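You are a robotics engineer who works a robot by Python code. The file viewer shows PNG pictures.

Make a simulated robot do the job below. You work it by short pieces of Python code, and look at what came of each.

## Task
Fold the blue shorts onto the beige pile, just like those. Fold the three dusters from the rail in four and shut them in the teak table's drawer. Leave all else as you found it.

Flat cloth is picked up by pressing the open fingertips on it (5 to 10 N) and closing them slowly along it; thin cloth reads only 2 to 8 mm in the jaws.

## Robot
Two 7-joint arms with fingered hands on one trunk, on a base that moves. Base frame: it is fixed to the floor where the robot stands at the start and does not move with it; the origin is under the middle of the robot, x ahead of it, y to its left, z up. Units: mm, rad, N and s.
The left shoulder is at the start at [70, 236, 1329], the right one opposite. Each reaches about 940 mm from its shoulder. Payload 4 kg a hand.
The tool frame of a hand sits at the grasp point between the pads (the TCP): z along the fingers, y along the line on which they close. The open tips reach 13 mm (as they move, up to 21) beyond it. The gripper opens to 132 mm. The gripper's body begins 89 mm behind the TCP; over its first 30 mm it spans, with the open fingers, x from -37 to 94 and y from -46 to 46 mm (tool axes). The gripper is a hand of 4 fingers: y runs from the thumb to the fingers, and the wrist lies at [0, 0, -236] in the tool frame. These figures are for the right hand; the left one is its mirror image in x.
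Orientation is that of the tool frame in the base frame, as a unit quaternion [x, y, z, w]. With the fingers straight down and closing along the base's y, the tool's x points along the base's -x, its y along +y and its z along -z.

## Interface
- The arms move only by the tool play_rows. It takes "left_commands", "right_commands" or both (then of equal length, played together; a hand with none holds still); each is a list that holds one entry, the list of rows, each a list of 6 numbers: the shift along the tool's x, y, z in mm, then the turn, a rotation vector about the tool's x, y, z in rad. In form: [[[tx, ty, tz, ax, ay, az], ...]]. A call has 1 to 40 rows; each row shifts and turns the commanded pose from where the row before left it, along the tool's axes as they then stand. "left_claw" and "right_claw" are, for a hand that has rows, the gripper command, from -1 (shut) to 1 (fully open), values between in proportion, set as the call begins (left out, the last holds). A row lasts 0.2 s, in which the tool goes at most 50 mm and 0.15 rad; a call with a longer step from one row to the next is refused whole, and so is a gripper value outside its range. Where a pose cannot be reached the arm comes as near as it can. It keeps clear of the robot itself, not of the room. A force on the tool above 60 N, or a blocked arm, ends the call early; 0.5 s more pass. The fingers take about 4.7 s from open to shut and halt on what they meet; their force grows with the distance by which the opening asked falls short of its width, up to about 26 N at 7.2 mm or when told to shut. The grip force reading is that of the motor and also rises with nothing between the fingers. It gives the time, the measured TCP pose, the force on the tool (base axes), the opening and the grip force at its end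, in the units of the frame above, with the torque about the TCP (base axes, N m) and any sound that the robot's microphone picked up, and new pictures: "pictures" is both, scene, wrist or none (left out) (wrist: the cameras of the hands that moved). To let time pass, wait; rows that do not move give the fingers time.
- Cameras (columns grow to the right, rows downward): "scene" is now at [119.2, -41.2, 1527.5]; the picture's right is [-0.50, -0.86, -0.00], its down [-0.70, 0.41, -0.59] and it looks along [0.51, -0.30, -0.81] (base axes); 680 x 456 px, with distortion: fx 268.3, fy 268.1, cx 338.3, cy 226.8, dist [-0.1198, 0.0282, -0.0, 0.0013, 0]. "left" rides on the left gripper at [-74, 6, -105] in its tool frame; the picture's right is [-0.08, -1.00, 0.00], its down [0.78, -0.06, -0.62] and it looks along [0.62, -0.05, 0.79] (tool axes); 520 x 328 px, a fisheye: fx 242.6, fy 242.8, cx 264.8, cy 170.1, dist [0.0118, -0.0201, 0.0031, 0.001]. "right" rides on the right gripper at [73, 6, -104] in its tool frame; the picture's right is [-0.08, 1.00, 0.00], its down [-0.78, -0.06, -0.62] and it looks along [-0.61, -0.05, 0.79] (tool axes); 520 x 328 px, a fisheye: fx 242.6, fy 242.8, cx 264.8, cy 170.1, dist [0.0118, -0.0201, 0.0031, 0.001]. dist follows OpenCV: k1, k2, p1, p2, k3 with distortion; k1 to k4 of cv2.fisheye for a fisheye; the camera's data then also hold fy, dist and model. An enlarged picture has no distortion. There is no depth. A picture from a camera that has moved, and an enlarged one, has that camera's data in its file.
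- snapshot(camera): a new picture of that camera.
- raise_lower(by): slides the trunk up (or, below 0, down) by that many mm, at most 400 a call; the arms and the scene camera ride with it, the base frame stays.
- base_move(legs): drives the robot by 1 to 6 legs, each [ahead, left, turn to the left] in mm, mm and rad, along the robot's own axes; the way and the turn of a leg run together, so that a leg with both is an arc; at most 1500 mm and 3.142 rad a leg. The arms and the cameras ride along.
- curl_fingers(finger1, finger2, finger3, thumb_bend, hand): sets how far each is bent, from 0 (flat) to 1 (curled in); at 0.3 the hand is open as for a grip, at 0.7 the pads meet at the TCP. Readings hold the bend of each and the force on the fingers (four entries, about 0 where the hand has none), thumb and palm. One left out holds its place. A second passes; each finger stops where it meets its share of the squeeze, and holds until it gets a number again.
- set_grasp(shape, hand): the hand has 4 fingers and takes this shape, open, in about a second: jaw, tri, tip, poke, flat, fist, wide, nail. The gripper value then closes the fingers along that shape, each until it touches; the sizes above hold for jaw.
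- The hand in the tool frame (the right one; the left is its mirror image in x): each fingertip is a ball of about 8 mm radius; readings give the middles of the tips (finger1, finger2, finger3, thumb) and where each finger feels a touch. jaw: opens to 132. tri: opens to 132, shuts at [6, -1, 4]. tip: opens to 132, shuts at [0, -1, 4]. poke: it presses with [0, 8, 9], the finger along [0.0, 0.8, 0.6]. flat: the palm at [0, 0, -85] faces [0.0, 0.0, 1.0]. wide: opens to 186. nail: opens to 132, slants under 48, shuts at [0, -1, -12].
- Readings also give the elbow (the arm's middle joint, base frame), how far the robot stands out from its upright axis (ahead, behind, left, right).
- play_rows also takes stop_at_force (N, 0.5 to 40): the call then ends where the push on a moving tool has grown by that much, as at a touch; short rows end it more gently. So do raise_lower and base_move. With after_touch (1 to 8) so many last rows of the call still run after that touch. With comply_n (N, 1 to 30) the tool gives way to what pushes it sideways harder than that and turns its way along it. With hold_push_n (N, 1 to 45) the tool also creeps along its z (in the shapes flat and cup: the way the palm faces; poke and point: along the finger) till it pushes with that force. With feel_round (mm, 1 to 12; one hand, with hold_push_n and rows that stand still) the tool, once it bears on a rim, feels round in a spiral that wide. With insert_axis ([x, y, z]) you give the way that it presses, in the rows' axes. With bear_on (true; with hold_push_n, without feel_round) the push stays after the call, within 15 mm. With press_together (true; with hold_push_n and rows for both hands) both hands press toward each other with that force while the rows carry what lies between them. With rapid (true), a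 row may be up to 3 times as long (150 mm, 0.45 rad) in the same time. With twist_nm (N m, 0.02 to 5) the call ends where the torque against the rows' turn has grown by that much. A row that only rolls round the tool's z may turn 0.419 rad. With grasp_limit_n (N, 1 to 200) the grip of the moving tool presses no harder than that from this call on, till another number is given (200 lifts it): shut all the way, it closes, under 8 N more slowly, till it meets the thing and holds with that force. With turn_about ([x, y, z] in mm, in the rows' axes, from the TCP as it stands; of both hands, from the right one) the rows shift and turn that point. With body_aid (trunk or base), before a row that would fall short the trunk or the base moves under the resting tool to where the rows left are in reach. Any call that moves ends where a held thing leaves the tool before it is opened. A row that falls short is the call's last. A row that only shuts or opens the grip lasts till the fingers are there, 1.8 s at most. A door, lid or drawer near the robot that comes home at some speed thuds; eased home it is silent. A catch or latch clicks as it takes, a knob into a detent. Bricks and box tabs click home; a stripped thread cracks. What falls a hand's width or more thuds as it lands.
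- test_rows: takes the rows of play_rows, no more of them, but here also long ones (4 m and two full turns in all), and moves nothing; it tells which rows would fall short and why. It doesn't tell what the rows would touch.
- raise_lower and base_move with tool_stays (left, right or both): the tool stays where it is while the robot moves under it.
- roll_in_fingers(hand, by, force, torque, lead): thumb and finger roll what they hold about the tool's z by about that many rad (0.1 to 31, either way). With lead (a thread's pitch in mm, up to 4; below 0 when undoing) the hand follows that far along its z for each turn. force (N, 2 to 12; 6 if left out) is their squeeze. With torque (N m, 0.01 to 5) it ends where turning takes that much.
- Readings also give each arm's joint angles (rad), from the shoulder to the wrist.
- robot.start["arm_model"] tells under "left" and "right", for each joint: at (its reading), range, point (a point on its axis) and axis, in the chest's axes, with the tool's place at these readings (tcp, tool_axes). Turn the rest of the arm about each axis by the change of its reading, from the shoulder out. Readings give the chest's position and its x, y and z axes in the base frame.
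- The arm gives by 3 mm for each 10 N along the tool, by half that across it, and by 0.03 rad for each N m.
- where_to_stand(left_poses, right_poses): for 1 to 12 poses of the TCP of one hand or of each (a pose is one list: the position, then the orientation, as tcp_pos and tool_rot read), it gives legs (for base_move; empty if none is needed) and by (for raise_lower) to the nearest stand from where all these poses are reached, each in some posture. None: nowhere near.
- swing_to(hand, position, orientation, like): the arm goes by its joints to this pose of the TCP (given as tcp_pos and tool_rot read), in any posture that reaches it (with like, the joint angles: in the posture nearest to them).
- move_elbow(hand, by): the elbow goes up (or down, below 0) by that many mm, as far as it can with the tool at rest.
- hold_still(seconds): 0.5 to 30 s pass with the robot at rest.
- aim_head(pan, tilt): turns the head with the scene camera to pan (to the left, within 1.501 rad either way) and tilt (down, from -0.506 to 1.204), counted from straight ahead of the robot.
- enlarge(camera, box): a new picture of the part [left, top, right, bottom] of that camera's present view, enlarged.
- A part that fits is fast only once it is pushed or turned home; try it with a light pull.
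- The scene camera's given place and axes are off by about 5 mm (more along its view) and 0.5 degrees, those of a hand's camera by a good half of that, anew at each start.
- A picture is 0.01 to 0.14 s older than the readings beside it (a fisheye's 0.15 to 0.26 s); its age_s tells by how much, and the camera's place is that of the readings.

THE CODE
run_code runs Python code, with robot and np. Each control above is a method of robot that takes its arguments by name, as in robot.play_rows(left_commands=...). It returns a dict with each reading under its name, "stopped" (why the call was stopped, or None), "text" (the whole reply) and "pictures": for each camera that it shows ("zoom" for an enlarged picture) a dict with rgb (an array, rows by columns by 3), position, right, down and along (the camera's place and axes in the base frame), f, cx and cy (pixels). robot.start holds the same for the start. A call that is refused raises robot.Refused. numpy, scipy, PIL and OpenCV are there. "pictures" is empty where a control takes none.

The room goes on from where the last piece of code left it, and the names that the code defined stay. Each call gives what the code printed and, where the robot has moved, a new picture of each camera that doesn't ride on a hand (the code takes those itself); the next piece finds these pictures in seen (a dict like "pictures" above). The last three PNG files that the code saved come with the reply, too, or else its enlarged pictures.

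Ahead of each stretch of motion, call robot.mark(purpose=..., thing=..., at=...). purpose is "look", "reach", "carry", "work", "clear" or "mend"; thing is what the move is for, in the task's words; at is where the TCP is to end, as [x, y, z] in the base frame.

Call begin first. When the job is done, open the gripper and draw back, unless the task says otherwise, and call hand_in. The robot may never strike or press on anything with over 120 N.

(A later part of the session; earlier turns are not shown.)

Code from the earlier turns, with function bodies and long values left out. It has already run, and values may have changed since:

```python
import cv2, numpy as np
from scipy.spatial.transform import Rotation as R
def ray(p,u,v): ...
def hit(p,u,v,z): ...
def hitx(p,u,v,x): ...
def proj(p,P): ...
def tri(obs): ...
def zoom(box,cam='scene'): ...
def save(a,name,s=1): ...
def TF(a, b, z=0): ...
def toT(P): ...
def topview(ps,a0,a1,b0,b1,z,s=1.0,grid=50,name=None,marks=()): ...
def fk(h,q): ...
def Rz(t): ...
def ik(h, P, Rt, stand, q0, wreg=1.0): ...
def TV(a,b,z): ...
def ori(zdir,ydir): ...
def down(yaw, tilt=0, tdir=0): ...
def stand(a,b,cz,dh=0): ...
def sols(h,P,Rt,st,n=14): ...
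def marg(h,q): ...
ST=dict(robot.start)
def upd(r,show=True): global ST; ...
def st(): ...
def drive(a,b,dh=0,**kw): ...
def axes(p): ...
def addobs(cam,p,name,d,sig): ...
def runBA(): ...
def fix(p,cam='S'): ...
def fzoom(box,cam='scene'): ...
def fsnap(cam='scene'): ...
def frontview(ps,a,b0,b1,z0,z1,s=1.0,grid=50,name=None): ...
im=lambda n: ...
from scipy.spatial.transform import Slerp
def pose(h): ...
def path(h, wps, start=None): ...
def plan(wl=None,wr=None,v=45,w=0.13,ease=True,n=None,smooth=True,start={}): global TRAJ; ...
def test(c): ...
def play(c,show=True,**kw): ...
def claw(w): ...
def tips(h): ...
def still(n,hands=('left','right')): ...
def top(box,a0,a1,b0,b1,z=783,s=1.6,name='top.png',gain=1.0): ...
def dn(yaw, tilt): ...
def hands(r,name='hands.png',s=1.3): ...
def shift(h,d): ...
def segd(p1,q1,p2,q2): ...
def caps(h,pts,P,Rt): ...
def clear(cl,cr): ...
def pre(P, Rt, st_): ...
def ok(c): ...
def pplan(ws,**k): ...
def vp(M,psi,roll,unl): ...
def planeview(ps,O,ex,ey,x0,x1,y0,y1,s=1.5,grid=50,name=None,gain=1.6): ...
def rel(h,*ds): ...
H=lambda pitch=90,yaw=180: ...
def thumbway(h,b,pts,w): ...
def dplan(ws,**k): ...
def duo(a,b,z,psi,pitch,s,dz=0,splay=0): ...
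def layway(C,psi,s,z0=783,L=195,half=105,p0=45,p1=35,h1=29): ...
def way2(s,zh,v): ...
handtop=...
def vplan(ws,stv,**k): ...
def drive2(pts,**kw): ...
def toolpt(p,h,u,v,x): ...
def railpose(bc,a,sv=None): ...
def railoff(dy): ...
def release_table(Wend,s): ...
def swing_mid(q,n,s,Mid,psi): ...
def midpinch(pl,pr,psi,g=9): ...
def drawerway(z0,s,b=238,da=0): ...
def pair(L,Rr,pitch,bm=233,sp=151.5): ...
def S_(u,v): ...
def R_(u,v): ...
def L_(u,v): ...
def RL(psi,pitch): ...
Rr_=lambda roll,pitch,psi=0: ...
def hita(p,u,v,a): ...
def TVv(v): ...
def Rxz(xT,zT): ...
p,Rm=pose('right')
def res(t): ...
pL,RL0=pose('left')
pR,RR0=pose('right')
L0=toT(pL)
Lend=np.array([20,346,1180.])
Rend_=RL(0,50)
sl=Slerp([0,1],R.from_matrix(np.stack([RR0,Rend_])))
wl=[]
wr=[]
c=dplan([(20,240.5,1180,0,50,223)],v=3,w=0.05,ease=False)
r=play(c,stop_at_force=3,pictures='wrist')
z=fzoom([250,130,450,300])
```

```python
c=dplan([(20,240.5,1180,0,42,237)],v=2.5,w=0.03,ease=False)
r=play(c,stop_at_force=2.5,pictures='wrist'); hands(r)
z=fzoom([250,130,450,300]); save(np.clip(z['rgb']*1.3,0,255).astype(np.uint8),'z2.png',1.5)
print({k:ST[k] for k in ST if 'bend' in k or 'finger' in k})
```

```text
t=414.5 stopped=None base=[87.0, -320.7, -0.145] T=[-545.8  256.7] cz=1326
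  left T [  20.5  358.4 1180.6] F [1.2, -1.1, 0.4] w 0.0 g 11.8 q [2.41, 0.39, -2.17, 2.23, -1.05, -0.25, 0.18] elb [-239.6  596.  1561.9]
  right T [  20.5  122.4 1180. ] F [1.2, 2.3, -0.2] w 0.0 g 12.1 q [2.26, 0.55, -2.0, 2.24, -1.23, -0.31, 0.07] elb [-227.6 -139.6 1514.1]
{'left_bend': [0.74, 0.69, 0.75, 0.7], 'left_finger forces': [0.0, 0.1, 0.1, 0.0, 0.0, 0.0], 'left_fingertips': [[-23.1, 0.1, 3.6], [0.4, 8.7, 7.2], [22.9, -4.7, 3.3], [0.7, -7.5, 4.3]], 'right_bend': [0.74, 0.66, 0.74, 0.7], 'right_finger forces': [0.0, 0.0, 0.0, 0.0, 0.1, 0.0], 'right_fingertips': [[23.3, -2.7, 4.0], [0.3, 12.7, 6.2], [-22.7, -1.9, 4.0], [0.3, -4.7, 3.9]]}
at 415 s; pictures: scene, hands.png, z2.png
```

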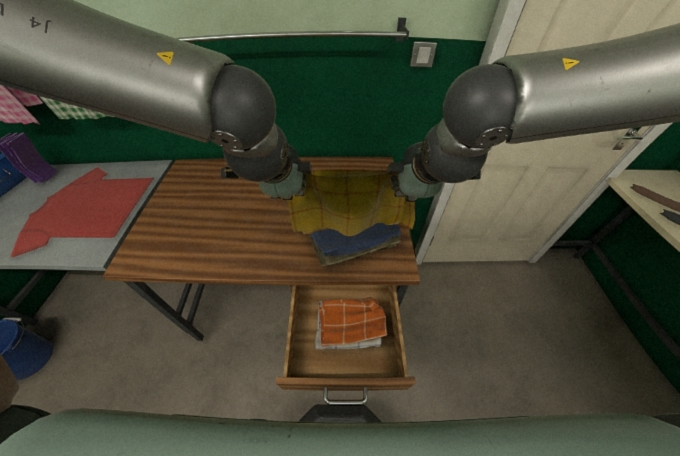

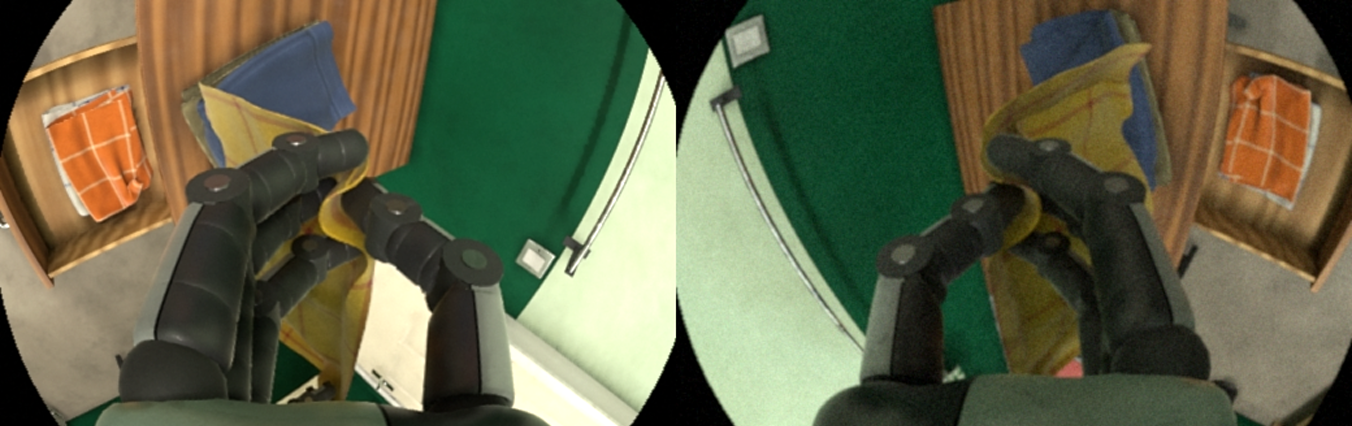

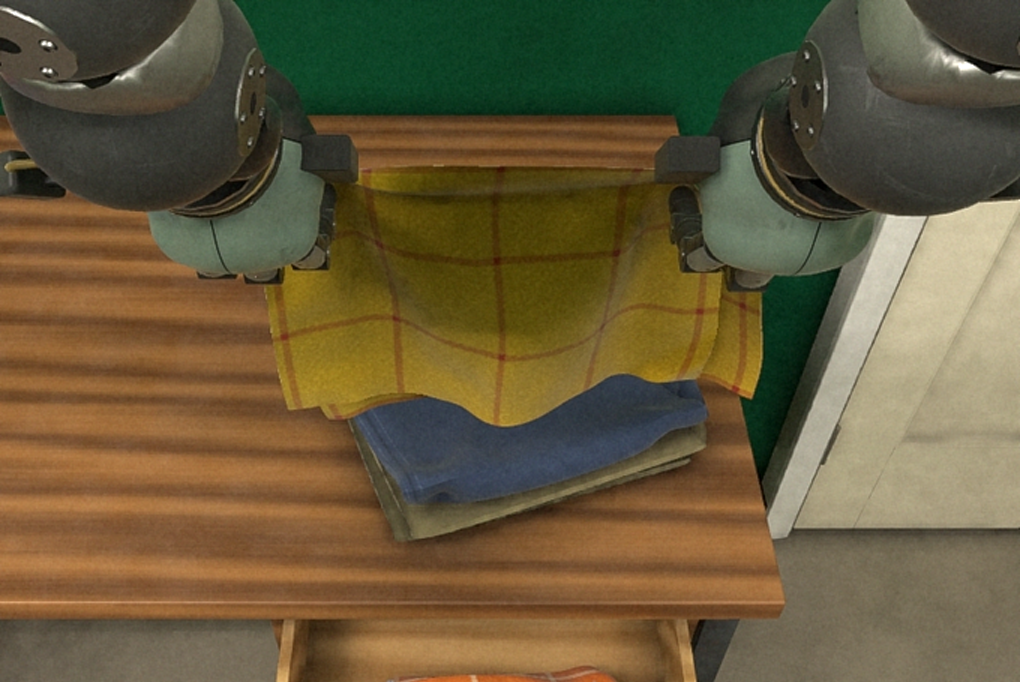

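```python
robot.mark(purpose='mend',thing='yellow duster',at=[float(x) for x in TF(80,676,812)])
r=drive2([(-495,485,0),(-304,580,0)])
s=235; n=np.array([np.cos(np.radians(40)),np.sin(np.radians(40))]); E=np.array([160,586.])
W=[tuple(E+n*x)+(783+h,40,p_,s) for x,h,p_ in ((288,226,46),(270,196,44),(235,165,42),(152,150,40),(86,100,38),(35,55,35),(0,29,35))]
print(np.round(W))
c=dplan([(335,660,1120,22,46,s)]+W[:1],v=28,w=0.1)
print(ok(c)); print(ok(dplan([(335,660,1120,22,46,s)]+W,v=28,w=0.1)))
```

```text
t=418.9 stopped=None base=[376.9, -40.0, -0.136] T=[-298.5  575.6] cz=1326
  left T [ 265.1  683.6 1179.9] F [1.3, -1.2, 0.9] w 0.0 g 12.0 q [2.41, 0.39, -2.17, 2.23, -1.06, -0.25, 0.17] elb [   3.1  918.8 1562. ]
  right T [ 266.2  447.6 1179.6] F [1.8, 2.4, -0.4] w 0.0 g 11.9 q [2.26, 0.55, -2.0, 2.24, -1.23, -0.31, 0.08] elb [  20.2  183.6 1513.8]
[[ 381.  771. 1009.   40.   46.  235.]
 [ 367.  760.  979.   40.   44.  235.]
 [ 340.  737.  948.   40.   42.  235.]
 [ 276.  684.  933.   40.   40.  235.]
 [ 226.  641.  883.   40.   38.  235.]
 [ 187.  608.  838.   40.   35.  235.]
 [ 160.  586.  812.   40.   35.  235.]]
15 rows: every row is in reach
True
28 rows: every row is in reach
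True
at 419 s; pictures: scene
```

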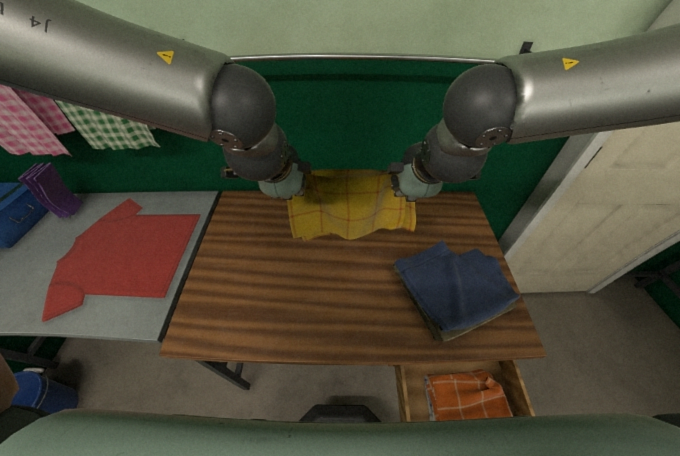

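```python
r=play(c,show=False)
c=dplan(W[1:],v=19,w=0.08)
if ok(c):
    r=play(c,pictures='wrist')
    zl=fzoom([220,20,440,280],'left'); zr=fzoom([90,20,310,280],'right')
    save(np.clip(np.hstack([zl['rgb'],zr['rgb']])*1.3,0,255).astype(np.uint8),'z.png',1.6)
    S,zz=top([230,200,420,350],20,440,410,850,783,1.6)
```

```text
21 rows: every row is in reach
t=429.8 stopped=None base=[376.7, -40.0, -0.136] T=[-298.7  575.6] cz=1327
  left T [ 83.8 675.  811.4] F [2.8, -1.7, 0.7] w 0.0 g 12.2 q [1.47, -0.3, -2.46, 1.86, -1.4, -0.47, 1.45] elb [  90.6  688.5 1269. ]
  right T [235.  494.5 811. ] F [-0.5, 2.5, -0.3] w 0.0 g 12.3 q [1.34, 0.65, -2.17, 1.81, -0.22, -0.5, -1.46] elb [  50.3  150.6 1244.1]
at 430 s; pictures: scene, z.png, top.png
```

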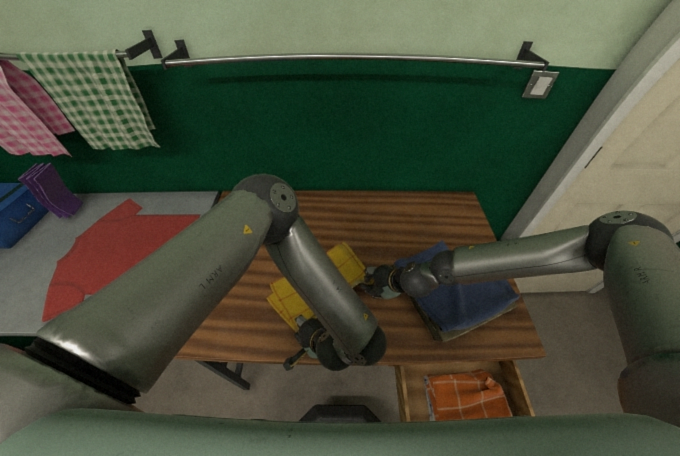

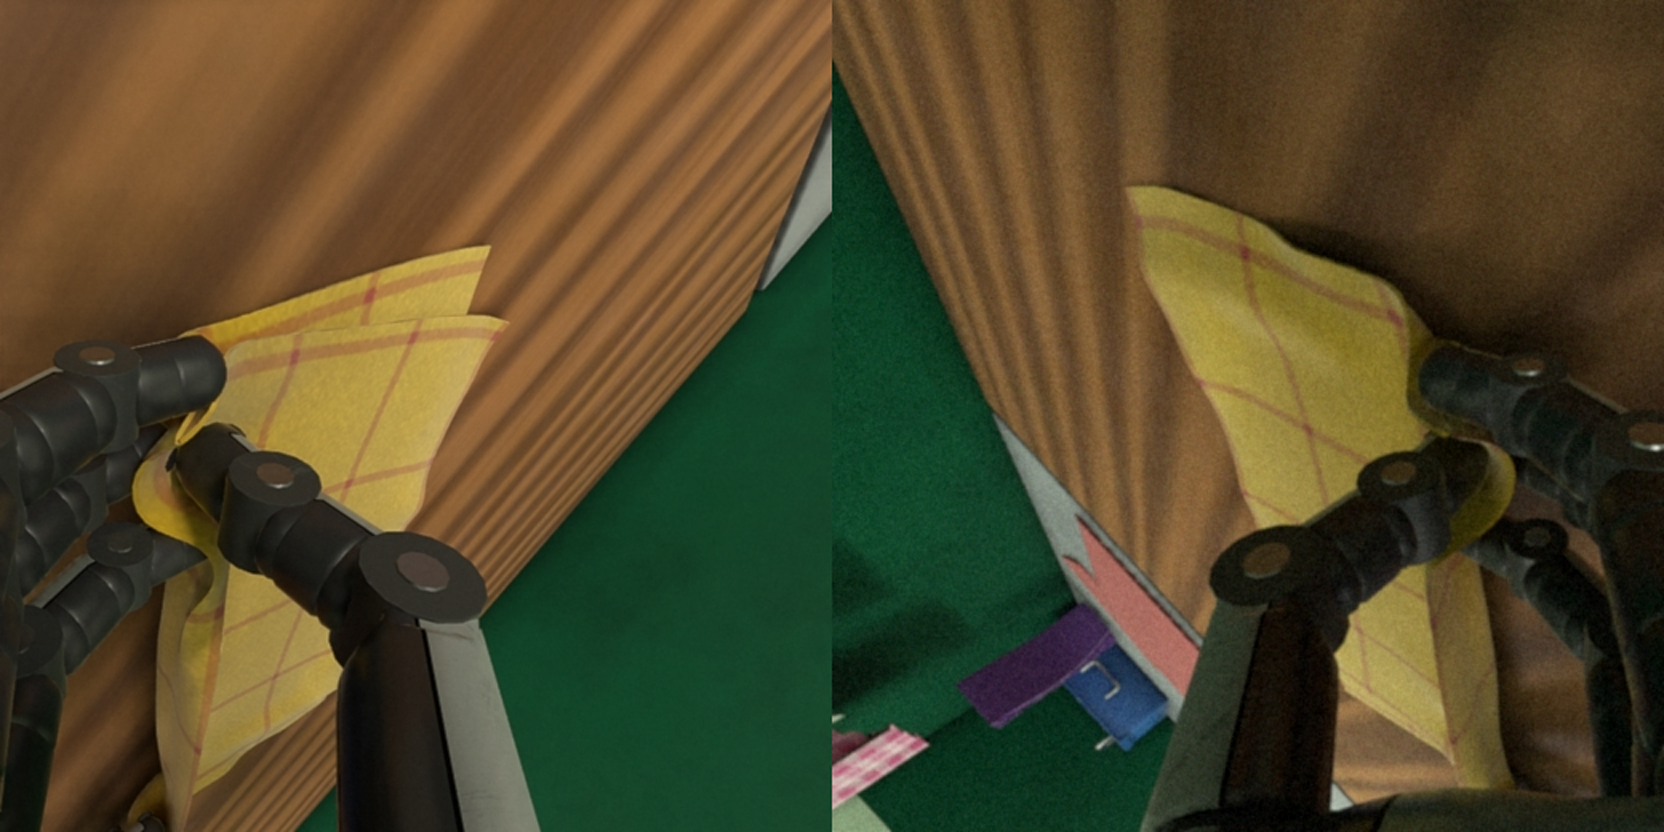

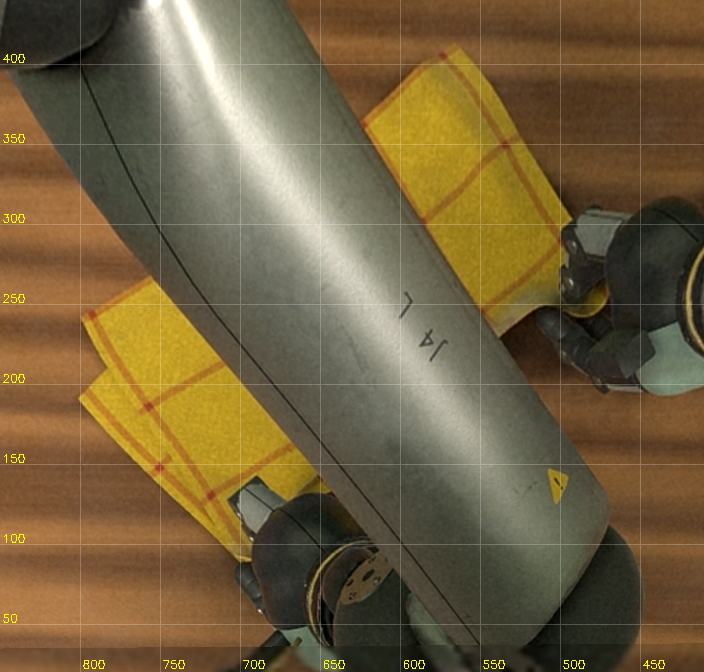

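```python
pL=toT(pose('left')[0]); n3=np.r_[n,0]
robot.mark(purpose='mend',thing='yellow duster',at=[float(x) for x in TF(183,691,800)])
c=plan([(TF(*(pL-2.5*n3)),RL(40,26))],None,v=6,w=0.05,ease=False)
r=play(c,left_claw=claw(34),grasp_limit_n=200,show=False)
q=pL-2.5*n3
wl=[(TF(*(q-30*n3+[0,0,1])),RL(40,25)),(TF(*(q-42*n3+[0,0,41])),RL(37,20)),(TF(125,680,875),RL(-5,6)),(TF(183,691,835),RL(-54,0))]
c=plan(wl,None,v=26,w=0.11)
if ok(c):
    r=play(c,left_claw=claw(60),pictures='wrist')
    PL=fsnap('left'); PR=fsnap('right')
    handtop(PL,PR,20,440,410,850,786,1.5)
    S,zz=top([230,200,420,350],20,440,410,850,783,1.6)
```

```text
20 rows: every row is in reach
t=436.9 stopped=None base=[376.7, -40.0, -0.136] T=[-298.7  575.6] cz=1328
  left T [182.6 691.  835.2] F [1.0, 0.3, -0.2] w 59.1 g 0.0 q [1.58, 0.36, -2.18, 1.7, -0.96, -0.07, -1.21] elb [ 103.2  910.7 1313. ]
  right T [235.8 495.1 810.7] F [0.4, 0.5, -0.2] w 0.0 g 11.8 q [1.34, 0.65, -2.17, 1.8, -0.22, -0.5, -1.46] elb [  50.3  150.6 1244.1]
at 437 s; pictures: scene, tv.png, top.png
```

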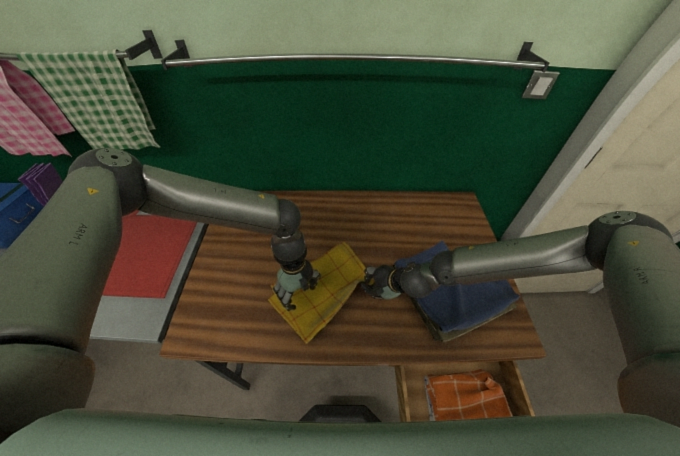

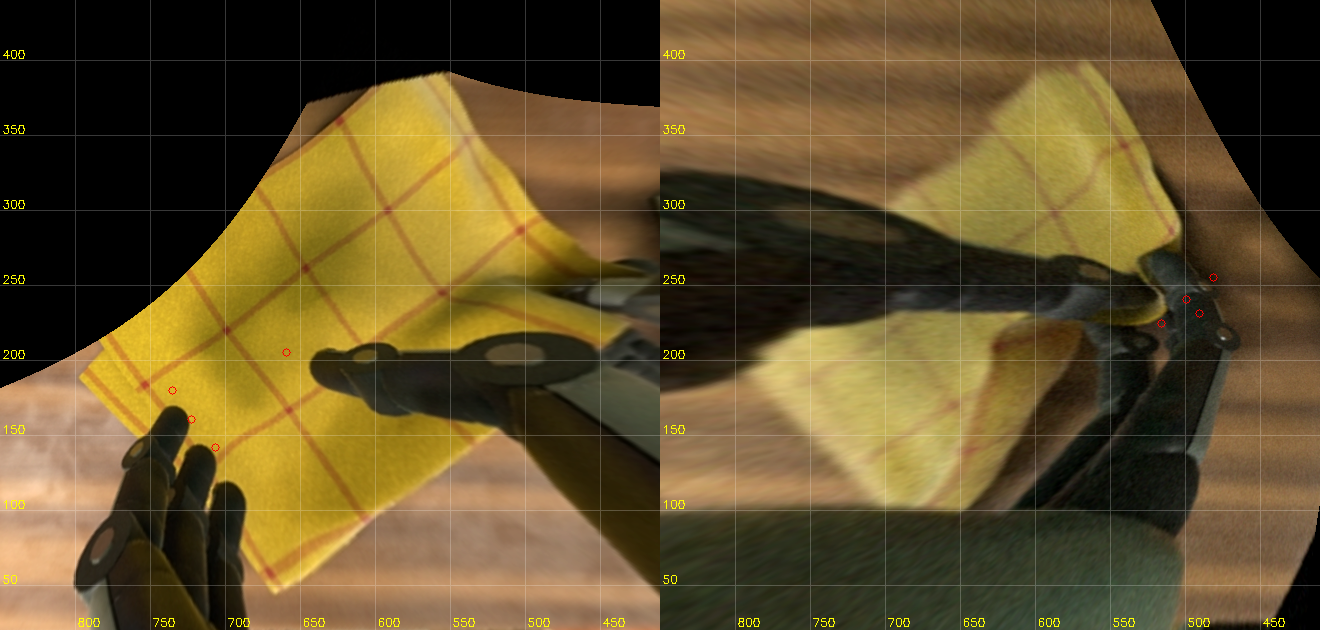

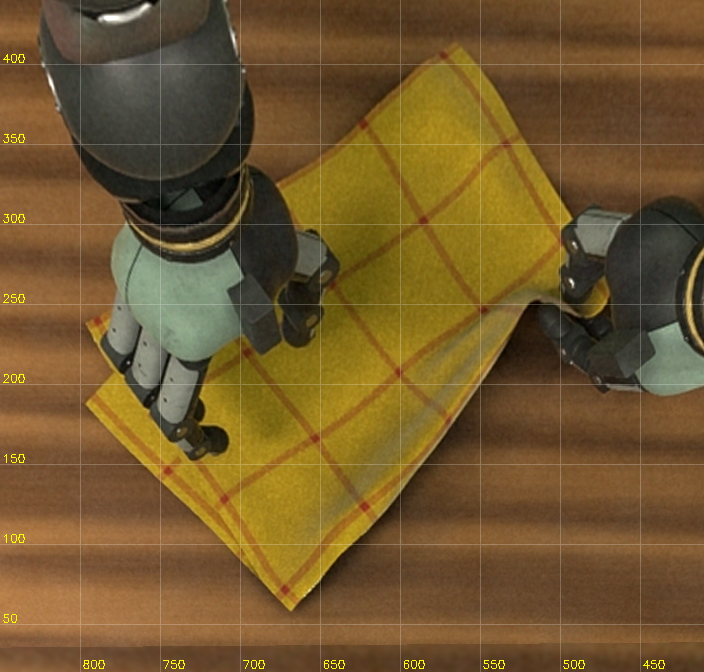

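```python
c=plan([(TF(183,691,801.5),RL(-54,0))],None,v=14)
play(c,show=False)
r=play(still(4,('left',)),hold_push_n=2.5); print(tips('left'))
p,Rm=pose('left'); pT=toT(p)
c=plan([(TF(pT[0]-30,pT[1]-9,pT[2]),RL(-44.5,0))],None,v=5,w=0.04)
r=play(c,hold_push_n=2.5,pictures='wrist')
PL=fsnap('left'); PR=fsnap('right')
handtop(PL,PR,20,440,410,850,786,1.5)
S,zz=top([230,200,420,350],20,440,410,850,783,1.6)
```

```text
t=439.7 stopped=None base=[376.7, -40.0, -0.136] T=[-298.7  575.6] cz=1327
  left T [182.7 690.4 797.4] F [1.5, 0.2, 0.3] w 59.1 g 0.0 q [1.48, 0.34, -2.17, 1.6, -0.95, -0.1, -1.26] elb [ 102.3  902.5 1281.2]
  right T [235.7 495.  810.7] F [0.5, 0.6, -0.3] w 0.0 g 12.0 q [1.34, 0.65, -2.17, 1.81, -0.22, -0.5, -1.46] elb [  50.3  150.6 1244.1]
[[179.7 734.  792.9]
 [160.6 721.4 792.3]
 [142.2 705.9 792.7]
 [205.1 658.4 793.8]]
t=442.1 stopped=None base=[376.7, -40.0, -0.136] T=[-298.7  575.6] cz=1327
  left T [153.4 680.8 797.1] F [2.4, 0.7, 4.2] w 59.7 g 0.0 q [1.45, 0.36, -2.13, 1.68, -0.98, -0.17, -1.04] elb [  99.6  908.2 1272. ]
  right T [235.7 495.  810.8] F [0.6, 0.7, -0.4] w 0.0 g 12.2 q [1.34, 0.65, -2.17, 1.8, -0.22, -0.5, -1.46] elb [  50.3  150.6 1244.1]
at 442 s; pictures: scene, tv.png, top.png
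```

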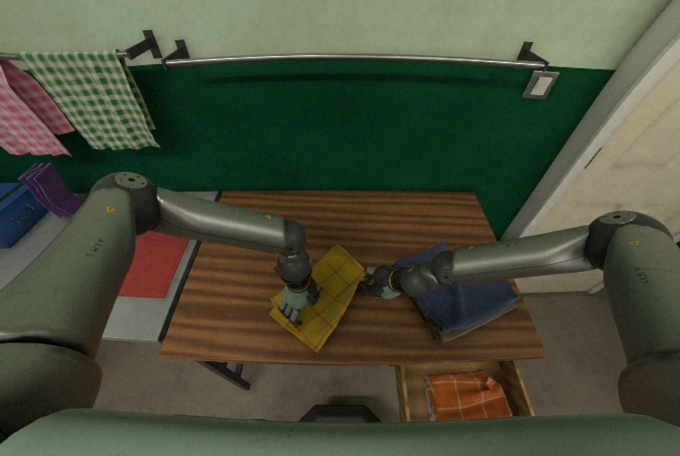

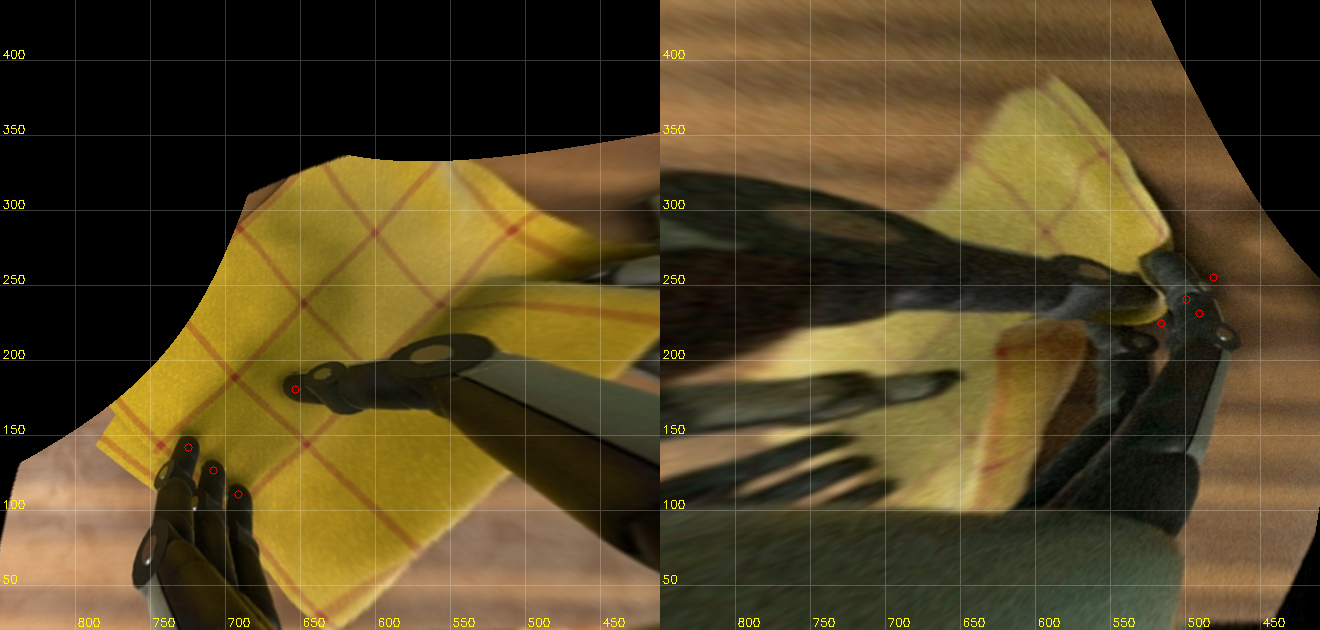

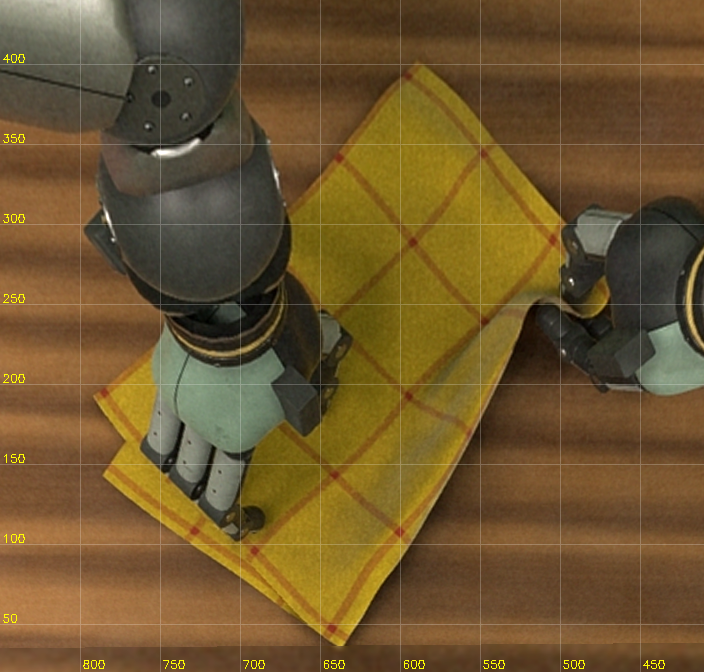

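```python
for j in robot.start['arm_model']['left']['joints'] if 'joints' in robot.start['arm_model']['left'] else []: print(j['range'])
print(robot.start['arm_model']['left'].keys() if isinstance(robot.start['arm_model']['left'],dict) else type(robot.start['arm_model']['left']))
for psi in (50,60,70,75,-105,-115):
    mid=(psi-44.5)/2
    c=plan([(TF(150,685,830),RL(-44.5,0)),(TF(135,705,835),RL(mid,0)),(TF(125,715,825),RL(psi,0)),(TF(125,715,798),RL(psi,0)),(TF(118,700,798),RL(psi-8,0))],None,v=26,w=0.13)
    print(psi,end=' '); ok(c)
S=fsnap(); zz=fzoom([255,265,335,355]); topview([S,zz],20,240,600,820,783,4,name='top.png')
```

```text
dict_keys(['at', 'range', 'point', 'axis', 'slides', 'tcp', 'tool_axes'])
50 19 rows: every row is in reach
60 20 rows: every row is in reach
70 21 rows: every row is in reach
75 22 rows: every row is in reach
-105 14 rows: every row is in reach
-115 15 rows: every row is in reach
at 442 s; pictures: scene, top.png
```

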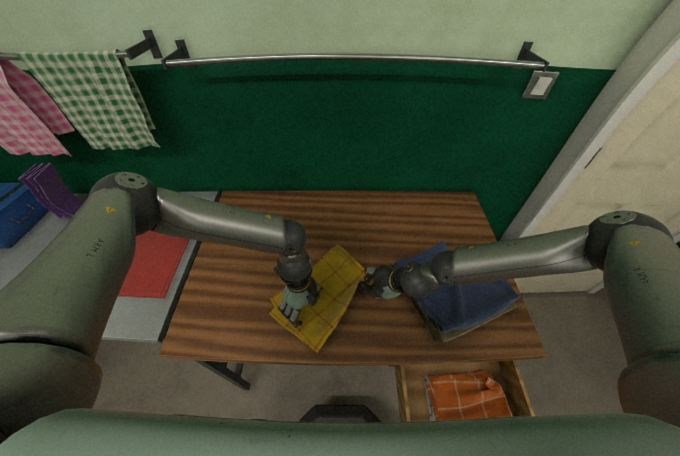

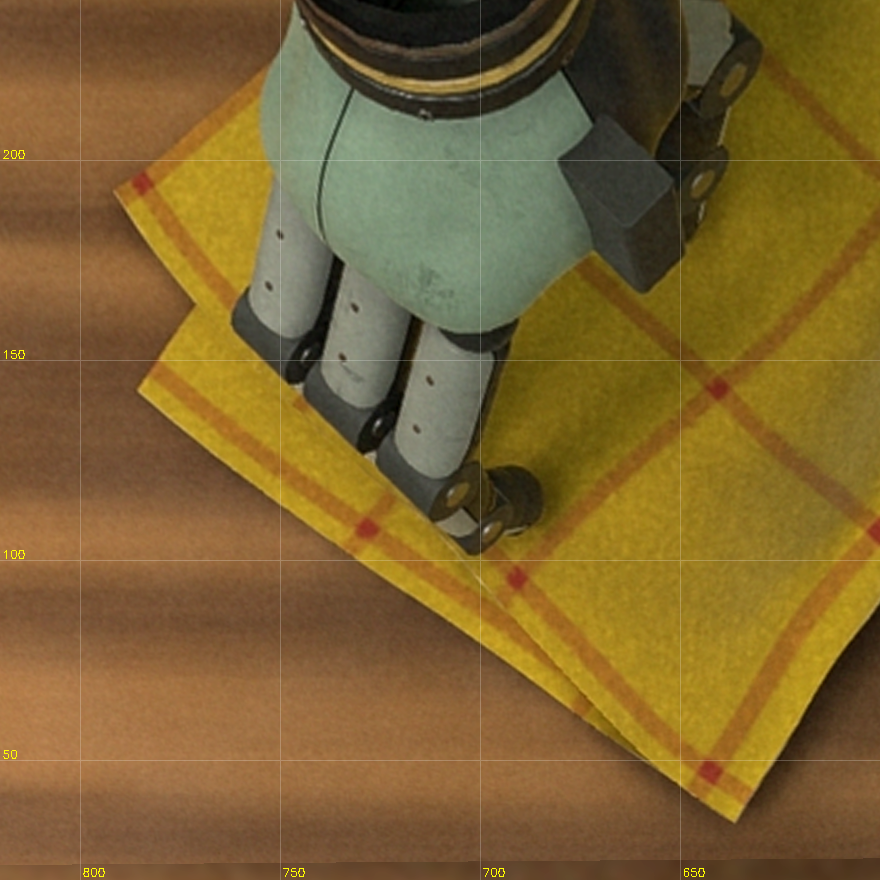

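```python
robot.mark(purpose='mend',thing='yellow duster',at=[float(x) for x in TF(118,722,798)])
c=plan([(TF(151,683,826),RL(-40,0)),(TF(135,703,836),RL(12,0)),(TF(118.2,721.8,818),RL(65,0))],None,v=24,w=0.13)
if ok(c):
    r=play(c,left_claw=claw(110),show=False)
    r=robot.set_grasp(shape='tip',hand='left'); upd(r,False)
    c=plan([(TF(118.2,721.8,806),RL(65,0))],None,v=2.2,ease=False)
    r=play(c,left_claw=claw(90),pictures='wrist'); hands(r,'h0.png',1.8)
    print(tips('left'),ST['left_fingertips'])
    PL=fsnap('left'); topview([PL],20,240,600,820,785,4,name='top.png',marks=[t[:2] for t in tips('left')])
```

```text
18 rows: every row is in reach
t=448.6 stopped=None base=[376.7, -40.0, -0.136] T=[-298.7  575.6] cz=1327
  left T [118.4 722.  805.7] F [1.5, 0.4, -0.2] w 90.3 g 0.1 q [1.28, 0.58, -1.89, 1.84, -1.16, -0.36, 0.79] elb [  60.5  976.3 1232.1]
  right T [235.8 495.2 810.7] F [0.5, 0.9, -0.2] w 0.0 g 11.9 q [1.34, 0.65, -2.17, 1.8, -0.22, -0.5, -1.46] elb [  50.3  150.6 1244.1]
[[ 54.6 639.1 816. ]
 [ 96.7 675.  800.7]
 [ 97.7 619.6 815.8]
 [141.8 773.2 801.4]] [[-23.2, 102.0, -10.5], [-0.1, 51.8, 4.9], [24.1, 101.6, -10.1], [-0.2, -56.3, 4.4]]
at 449 s; pictures: scene, h0.png, top.png
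```

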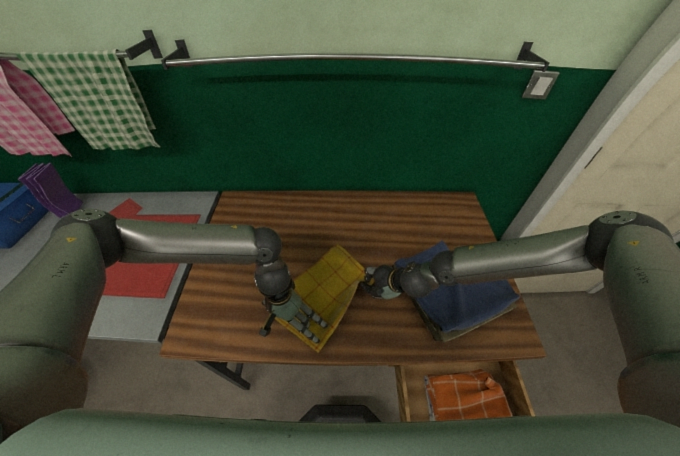

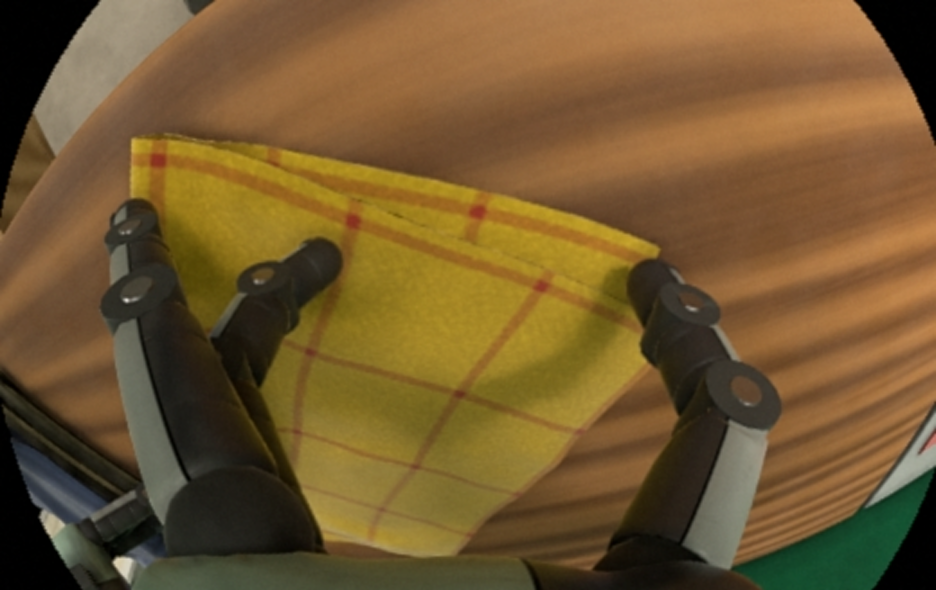

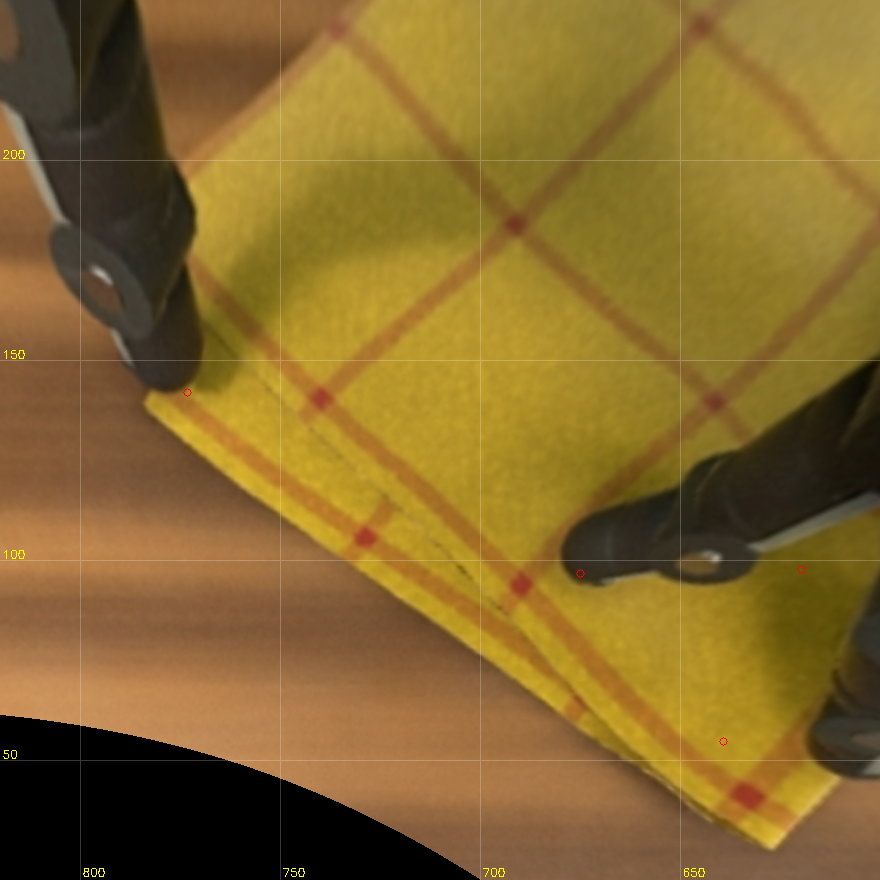

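```python
c=plan([(TF(113.9,718,799),RL(65,0))],None,v=5,ease=False); play(c,show=False)
r=play(still(6,('left',)),hold_push_n=3.5); print(tips('left')[[1,3]],ST['left_finger forces'])
z=toT(pose('left')[0])[2]
c=plan([(TF(97.8,709.7,z),RL(56.4,0))],None,n=5,ease=False)
c['left_commands'][0]+= [[0.]*6]*2
r=play(c,left_claw=claw(120.5),hold_push_n=3.5,pictures='wrist'); hands(r,'h0.png',1.8)
print(tips('left')[[1,3]],ST['left_finger forces'])
PL=fsnap('left'); topview([PL],0,240,580,820,785,3.6,name='tv.png',marks=[t[:2] for t in tips('left')])
S,zz=top([230,200,420,360],0,440,410,850,783,1.6)
```

```text
t=450.8 stopped=None base=[376.7, -40.0, -0.136] T=[-298.7  575.6] cz=1327
  left T [113.6 717.6 796.4] F [1.9, 1.1, 3.0] w 89.4 g 0.1 q [1.26, 0.56, -1.9, 1.83, -1.15, -0.37, 0.79] elb [  61.   972.5 1225.1]
  right T [235.8 495.2 810.6] F [0.6, 0.8, -0.4] w 0.0 g 11.9 q [1.34, 0.65, -2.17, 1.8, -0.22, -0.5, -1.46] elb [  51.2  150.6 1244. ]
[[ 91.7 670.6 791.6]
 [136.6 767.6 792.4]] [0.0, 0.0, 0.0, 0.0, 0.1, 0.1]
t=452.7 stopped=None base=[376.7, -40.0, -0.136] T=[-298.7  575.6] cz=1328
  left T [ 97.5 706.5 799.2] F [-0.1, -1.1, 12.7] w 109.5 g 5.7 q [1.27, 0.56, -1.91, 1.87, -1.14, -0.37, 0.68] elb [  61.4  970.4 1225.1]
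  right T [235.3 494.7 810.6] F [0.2, 0.9, -0.3] w 0.0 g 12.1 q [1.34, 0.65, -2.17, 1.8, -0.22, -0.5, -1.46] elb [  51.2  150.6 1244. ]
[[ 67.9 661.7 790.2]
 [124.4 747.5 791.4]] [0.0, 0.1, 0.0, 0.0, 0.1, 0.1]
at 453 s; pictures: scene, h0.png, tv.png, top.png
```

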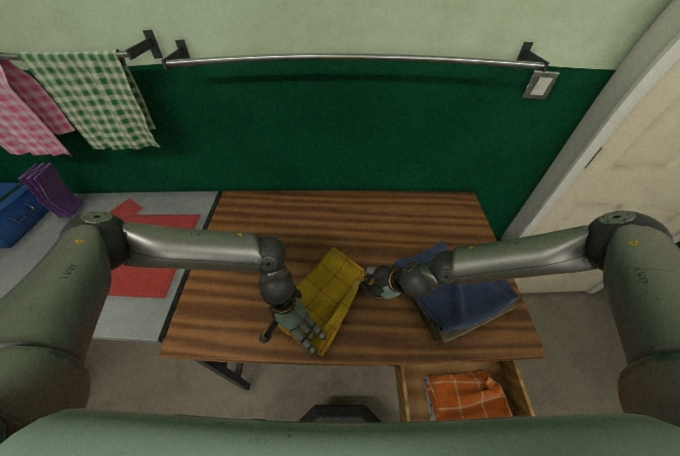

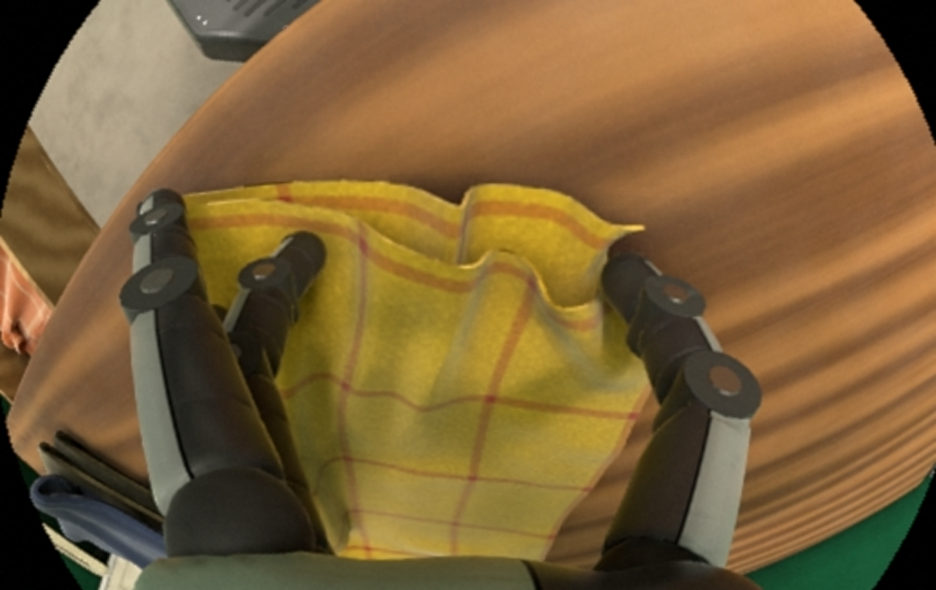

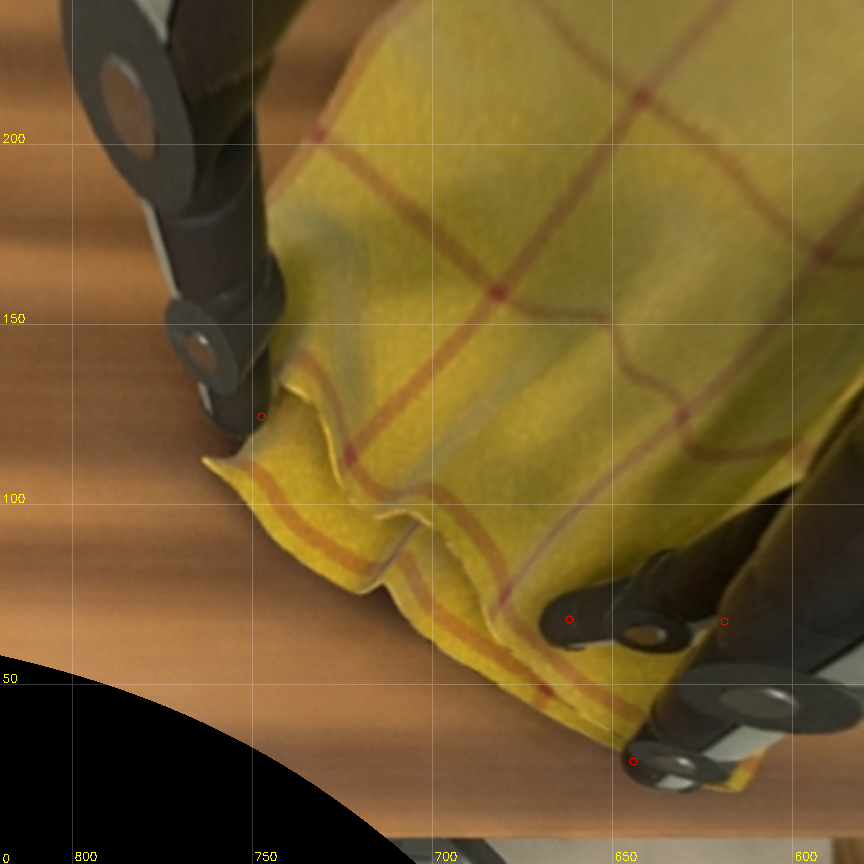

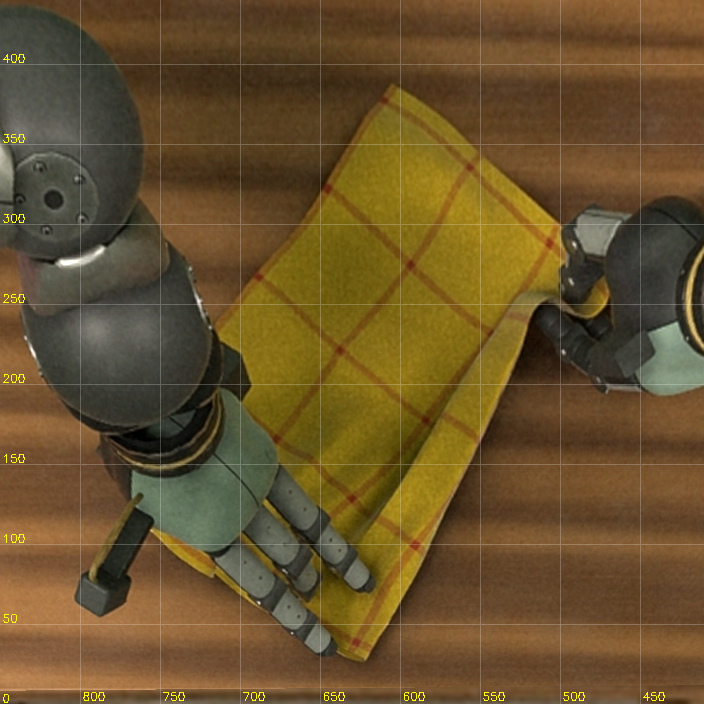

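```python
r=play({'left_commands':[[[0,0,-0.5,0,0,0]]*6+[[0.]*6]*2]},pictures='wrist'); hands(r,'h0.png',1.8)
print(tips('left')[[1,3]],ST['left_fingertips'])
```

```text
t=454.9 stopped=None base=[376.7, -40.0, -0.136] T=[-298.7  575.6] cz=1328
  left T [ 97.9 710.  797. ] F [2.4, -0.4, 2.1] w 96.9 g 0.1 q [1.27, 0.55, -1.92, 1.87, -1.15, -0.39, 0.69] elb [  62.7  968.7 1224. ]
  right T [235.7 495.1 810.9] F [0.3, 0.8, -0.2] w 0.0 g 12.3 q [1.34, 0.65, -2.17, 1.8, -0.22, -0.5, -1.46] elb [  50.2  150.7 1244.1]
[[ 65.7 661.6 791.9]
 [126.2 753.1 792.6]] [[-23.2, 97.2, -6.9], [0.1, 58.1, 5.1], [23.5, 96.9, -6.3], [-0.5, -51.6, 4.4]]
at 455 s; pictures: scene, h0.png
```

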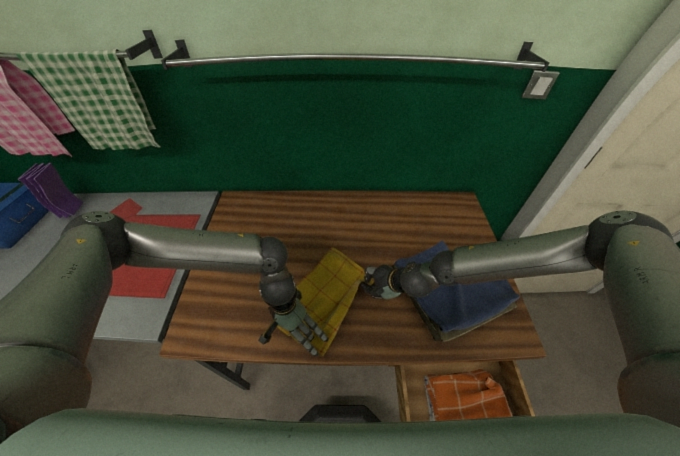

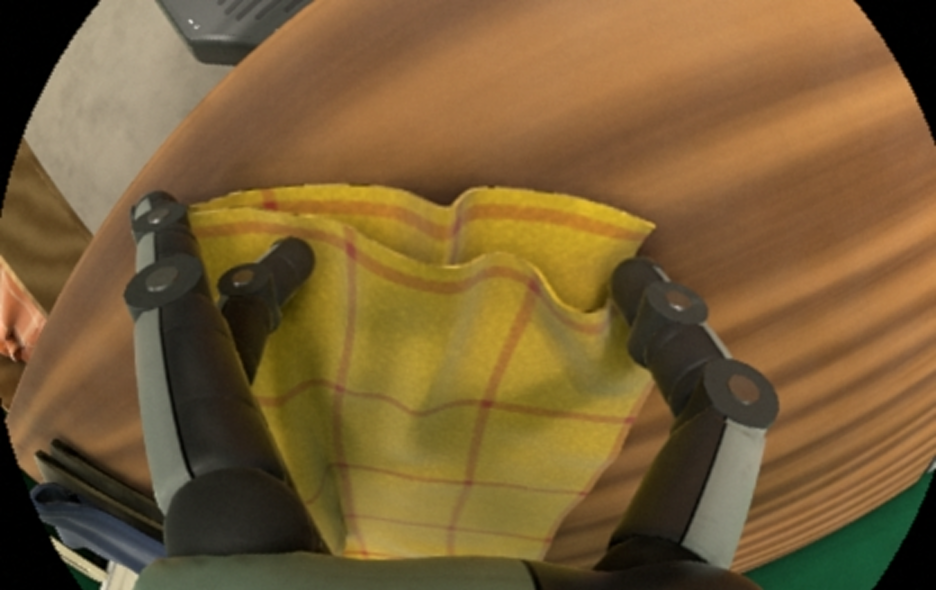

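```python
robot.mark(purpose='mend',thing='yellow duster',at=[float(x) for x in TF(62,620,800)])
c=plan([(TF(97,708,820),RL(56.4,0)),(TF(80,665,845),RL(57,0))],None,v=16)
r=play(c,show=False)
r=robot.set_grasp(shape='jaw',hand='left'); upd(r,False)
c=plan([(TF(64,622,842),RL(58,0))],None,v=4,ease=False)
r=play(c,left_claw=claw(44),pictures='wrist'); hands(r,'h0.png',1.8)
zl=fzoom([140,20,400,240],'left'); save(np.clip(zl['rgb']*1.4,0,255).astype(np.uint8),'zl.png',2)
S,zs=top([260,230,400,365],0,420,450,830,783,1.8)
```

```text
t=460.3 stopped=None base=[376.7, -40.0, -0.136] T=[-298.7  575.6] cz=1327
  left T [ 64.4 621.6 841.8] F [1.4, 0.4, -0.4] w 45.0 g 0.0 q [1.4, 0.29, -1.96, 1.96, -1.21, -0.32, 1.07] elb [ 103.1  884.5 1255.9]
  right T [235.8 494.6 810.7] F [0.4, 0.8, -0.2] w 0.0 g 11.7 q [1.34, 0.65, -2.17, 1.81, -0.22, -0.5, -1.46] elb [  50.2  150.7 1244.1]
at 460 s; pictures: scene, h0.png, zl.png, top.png
```

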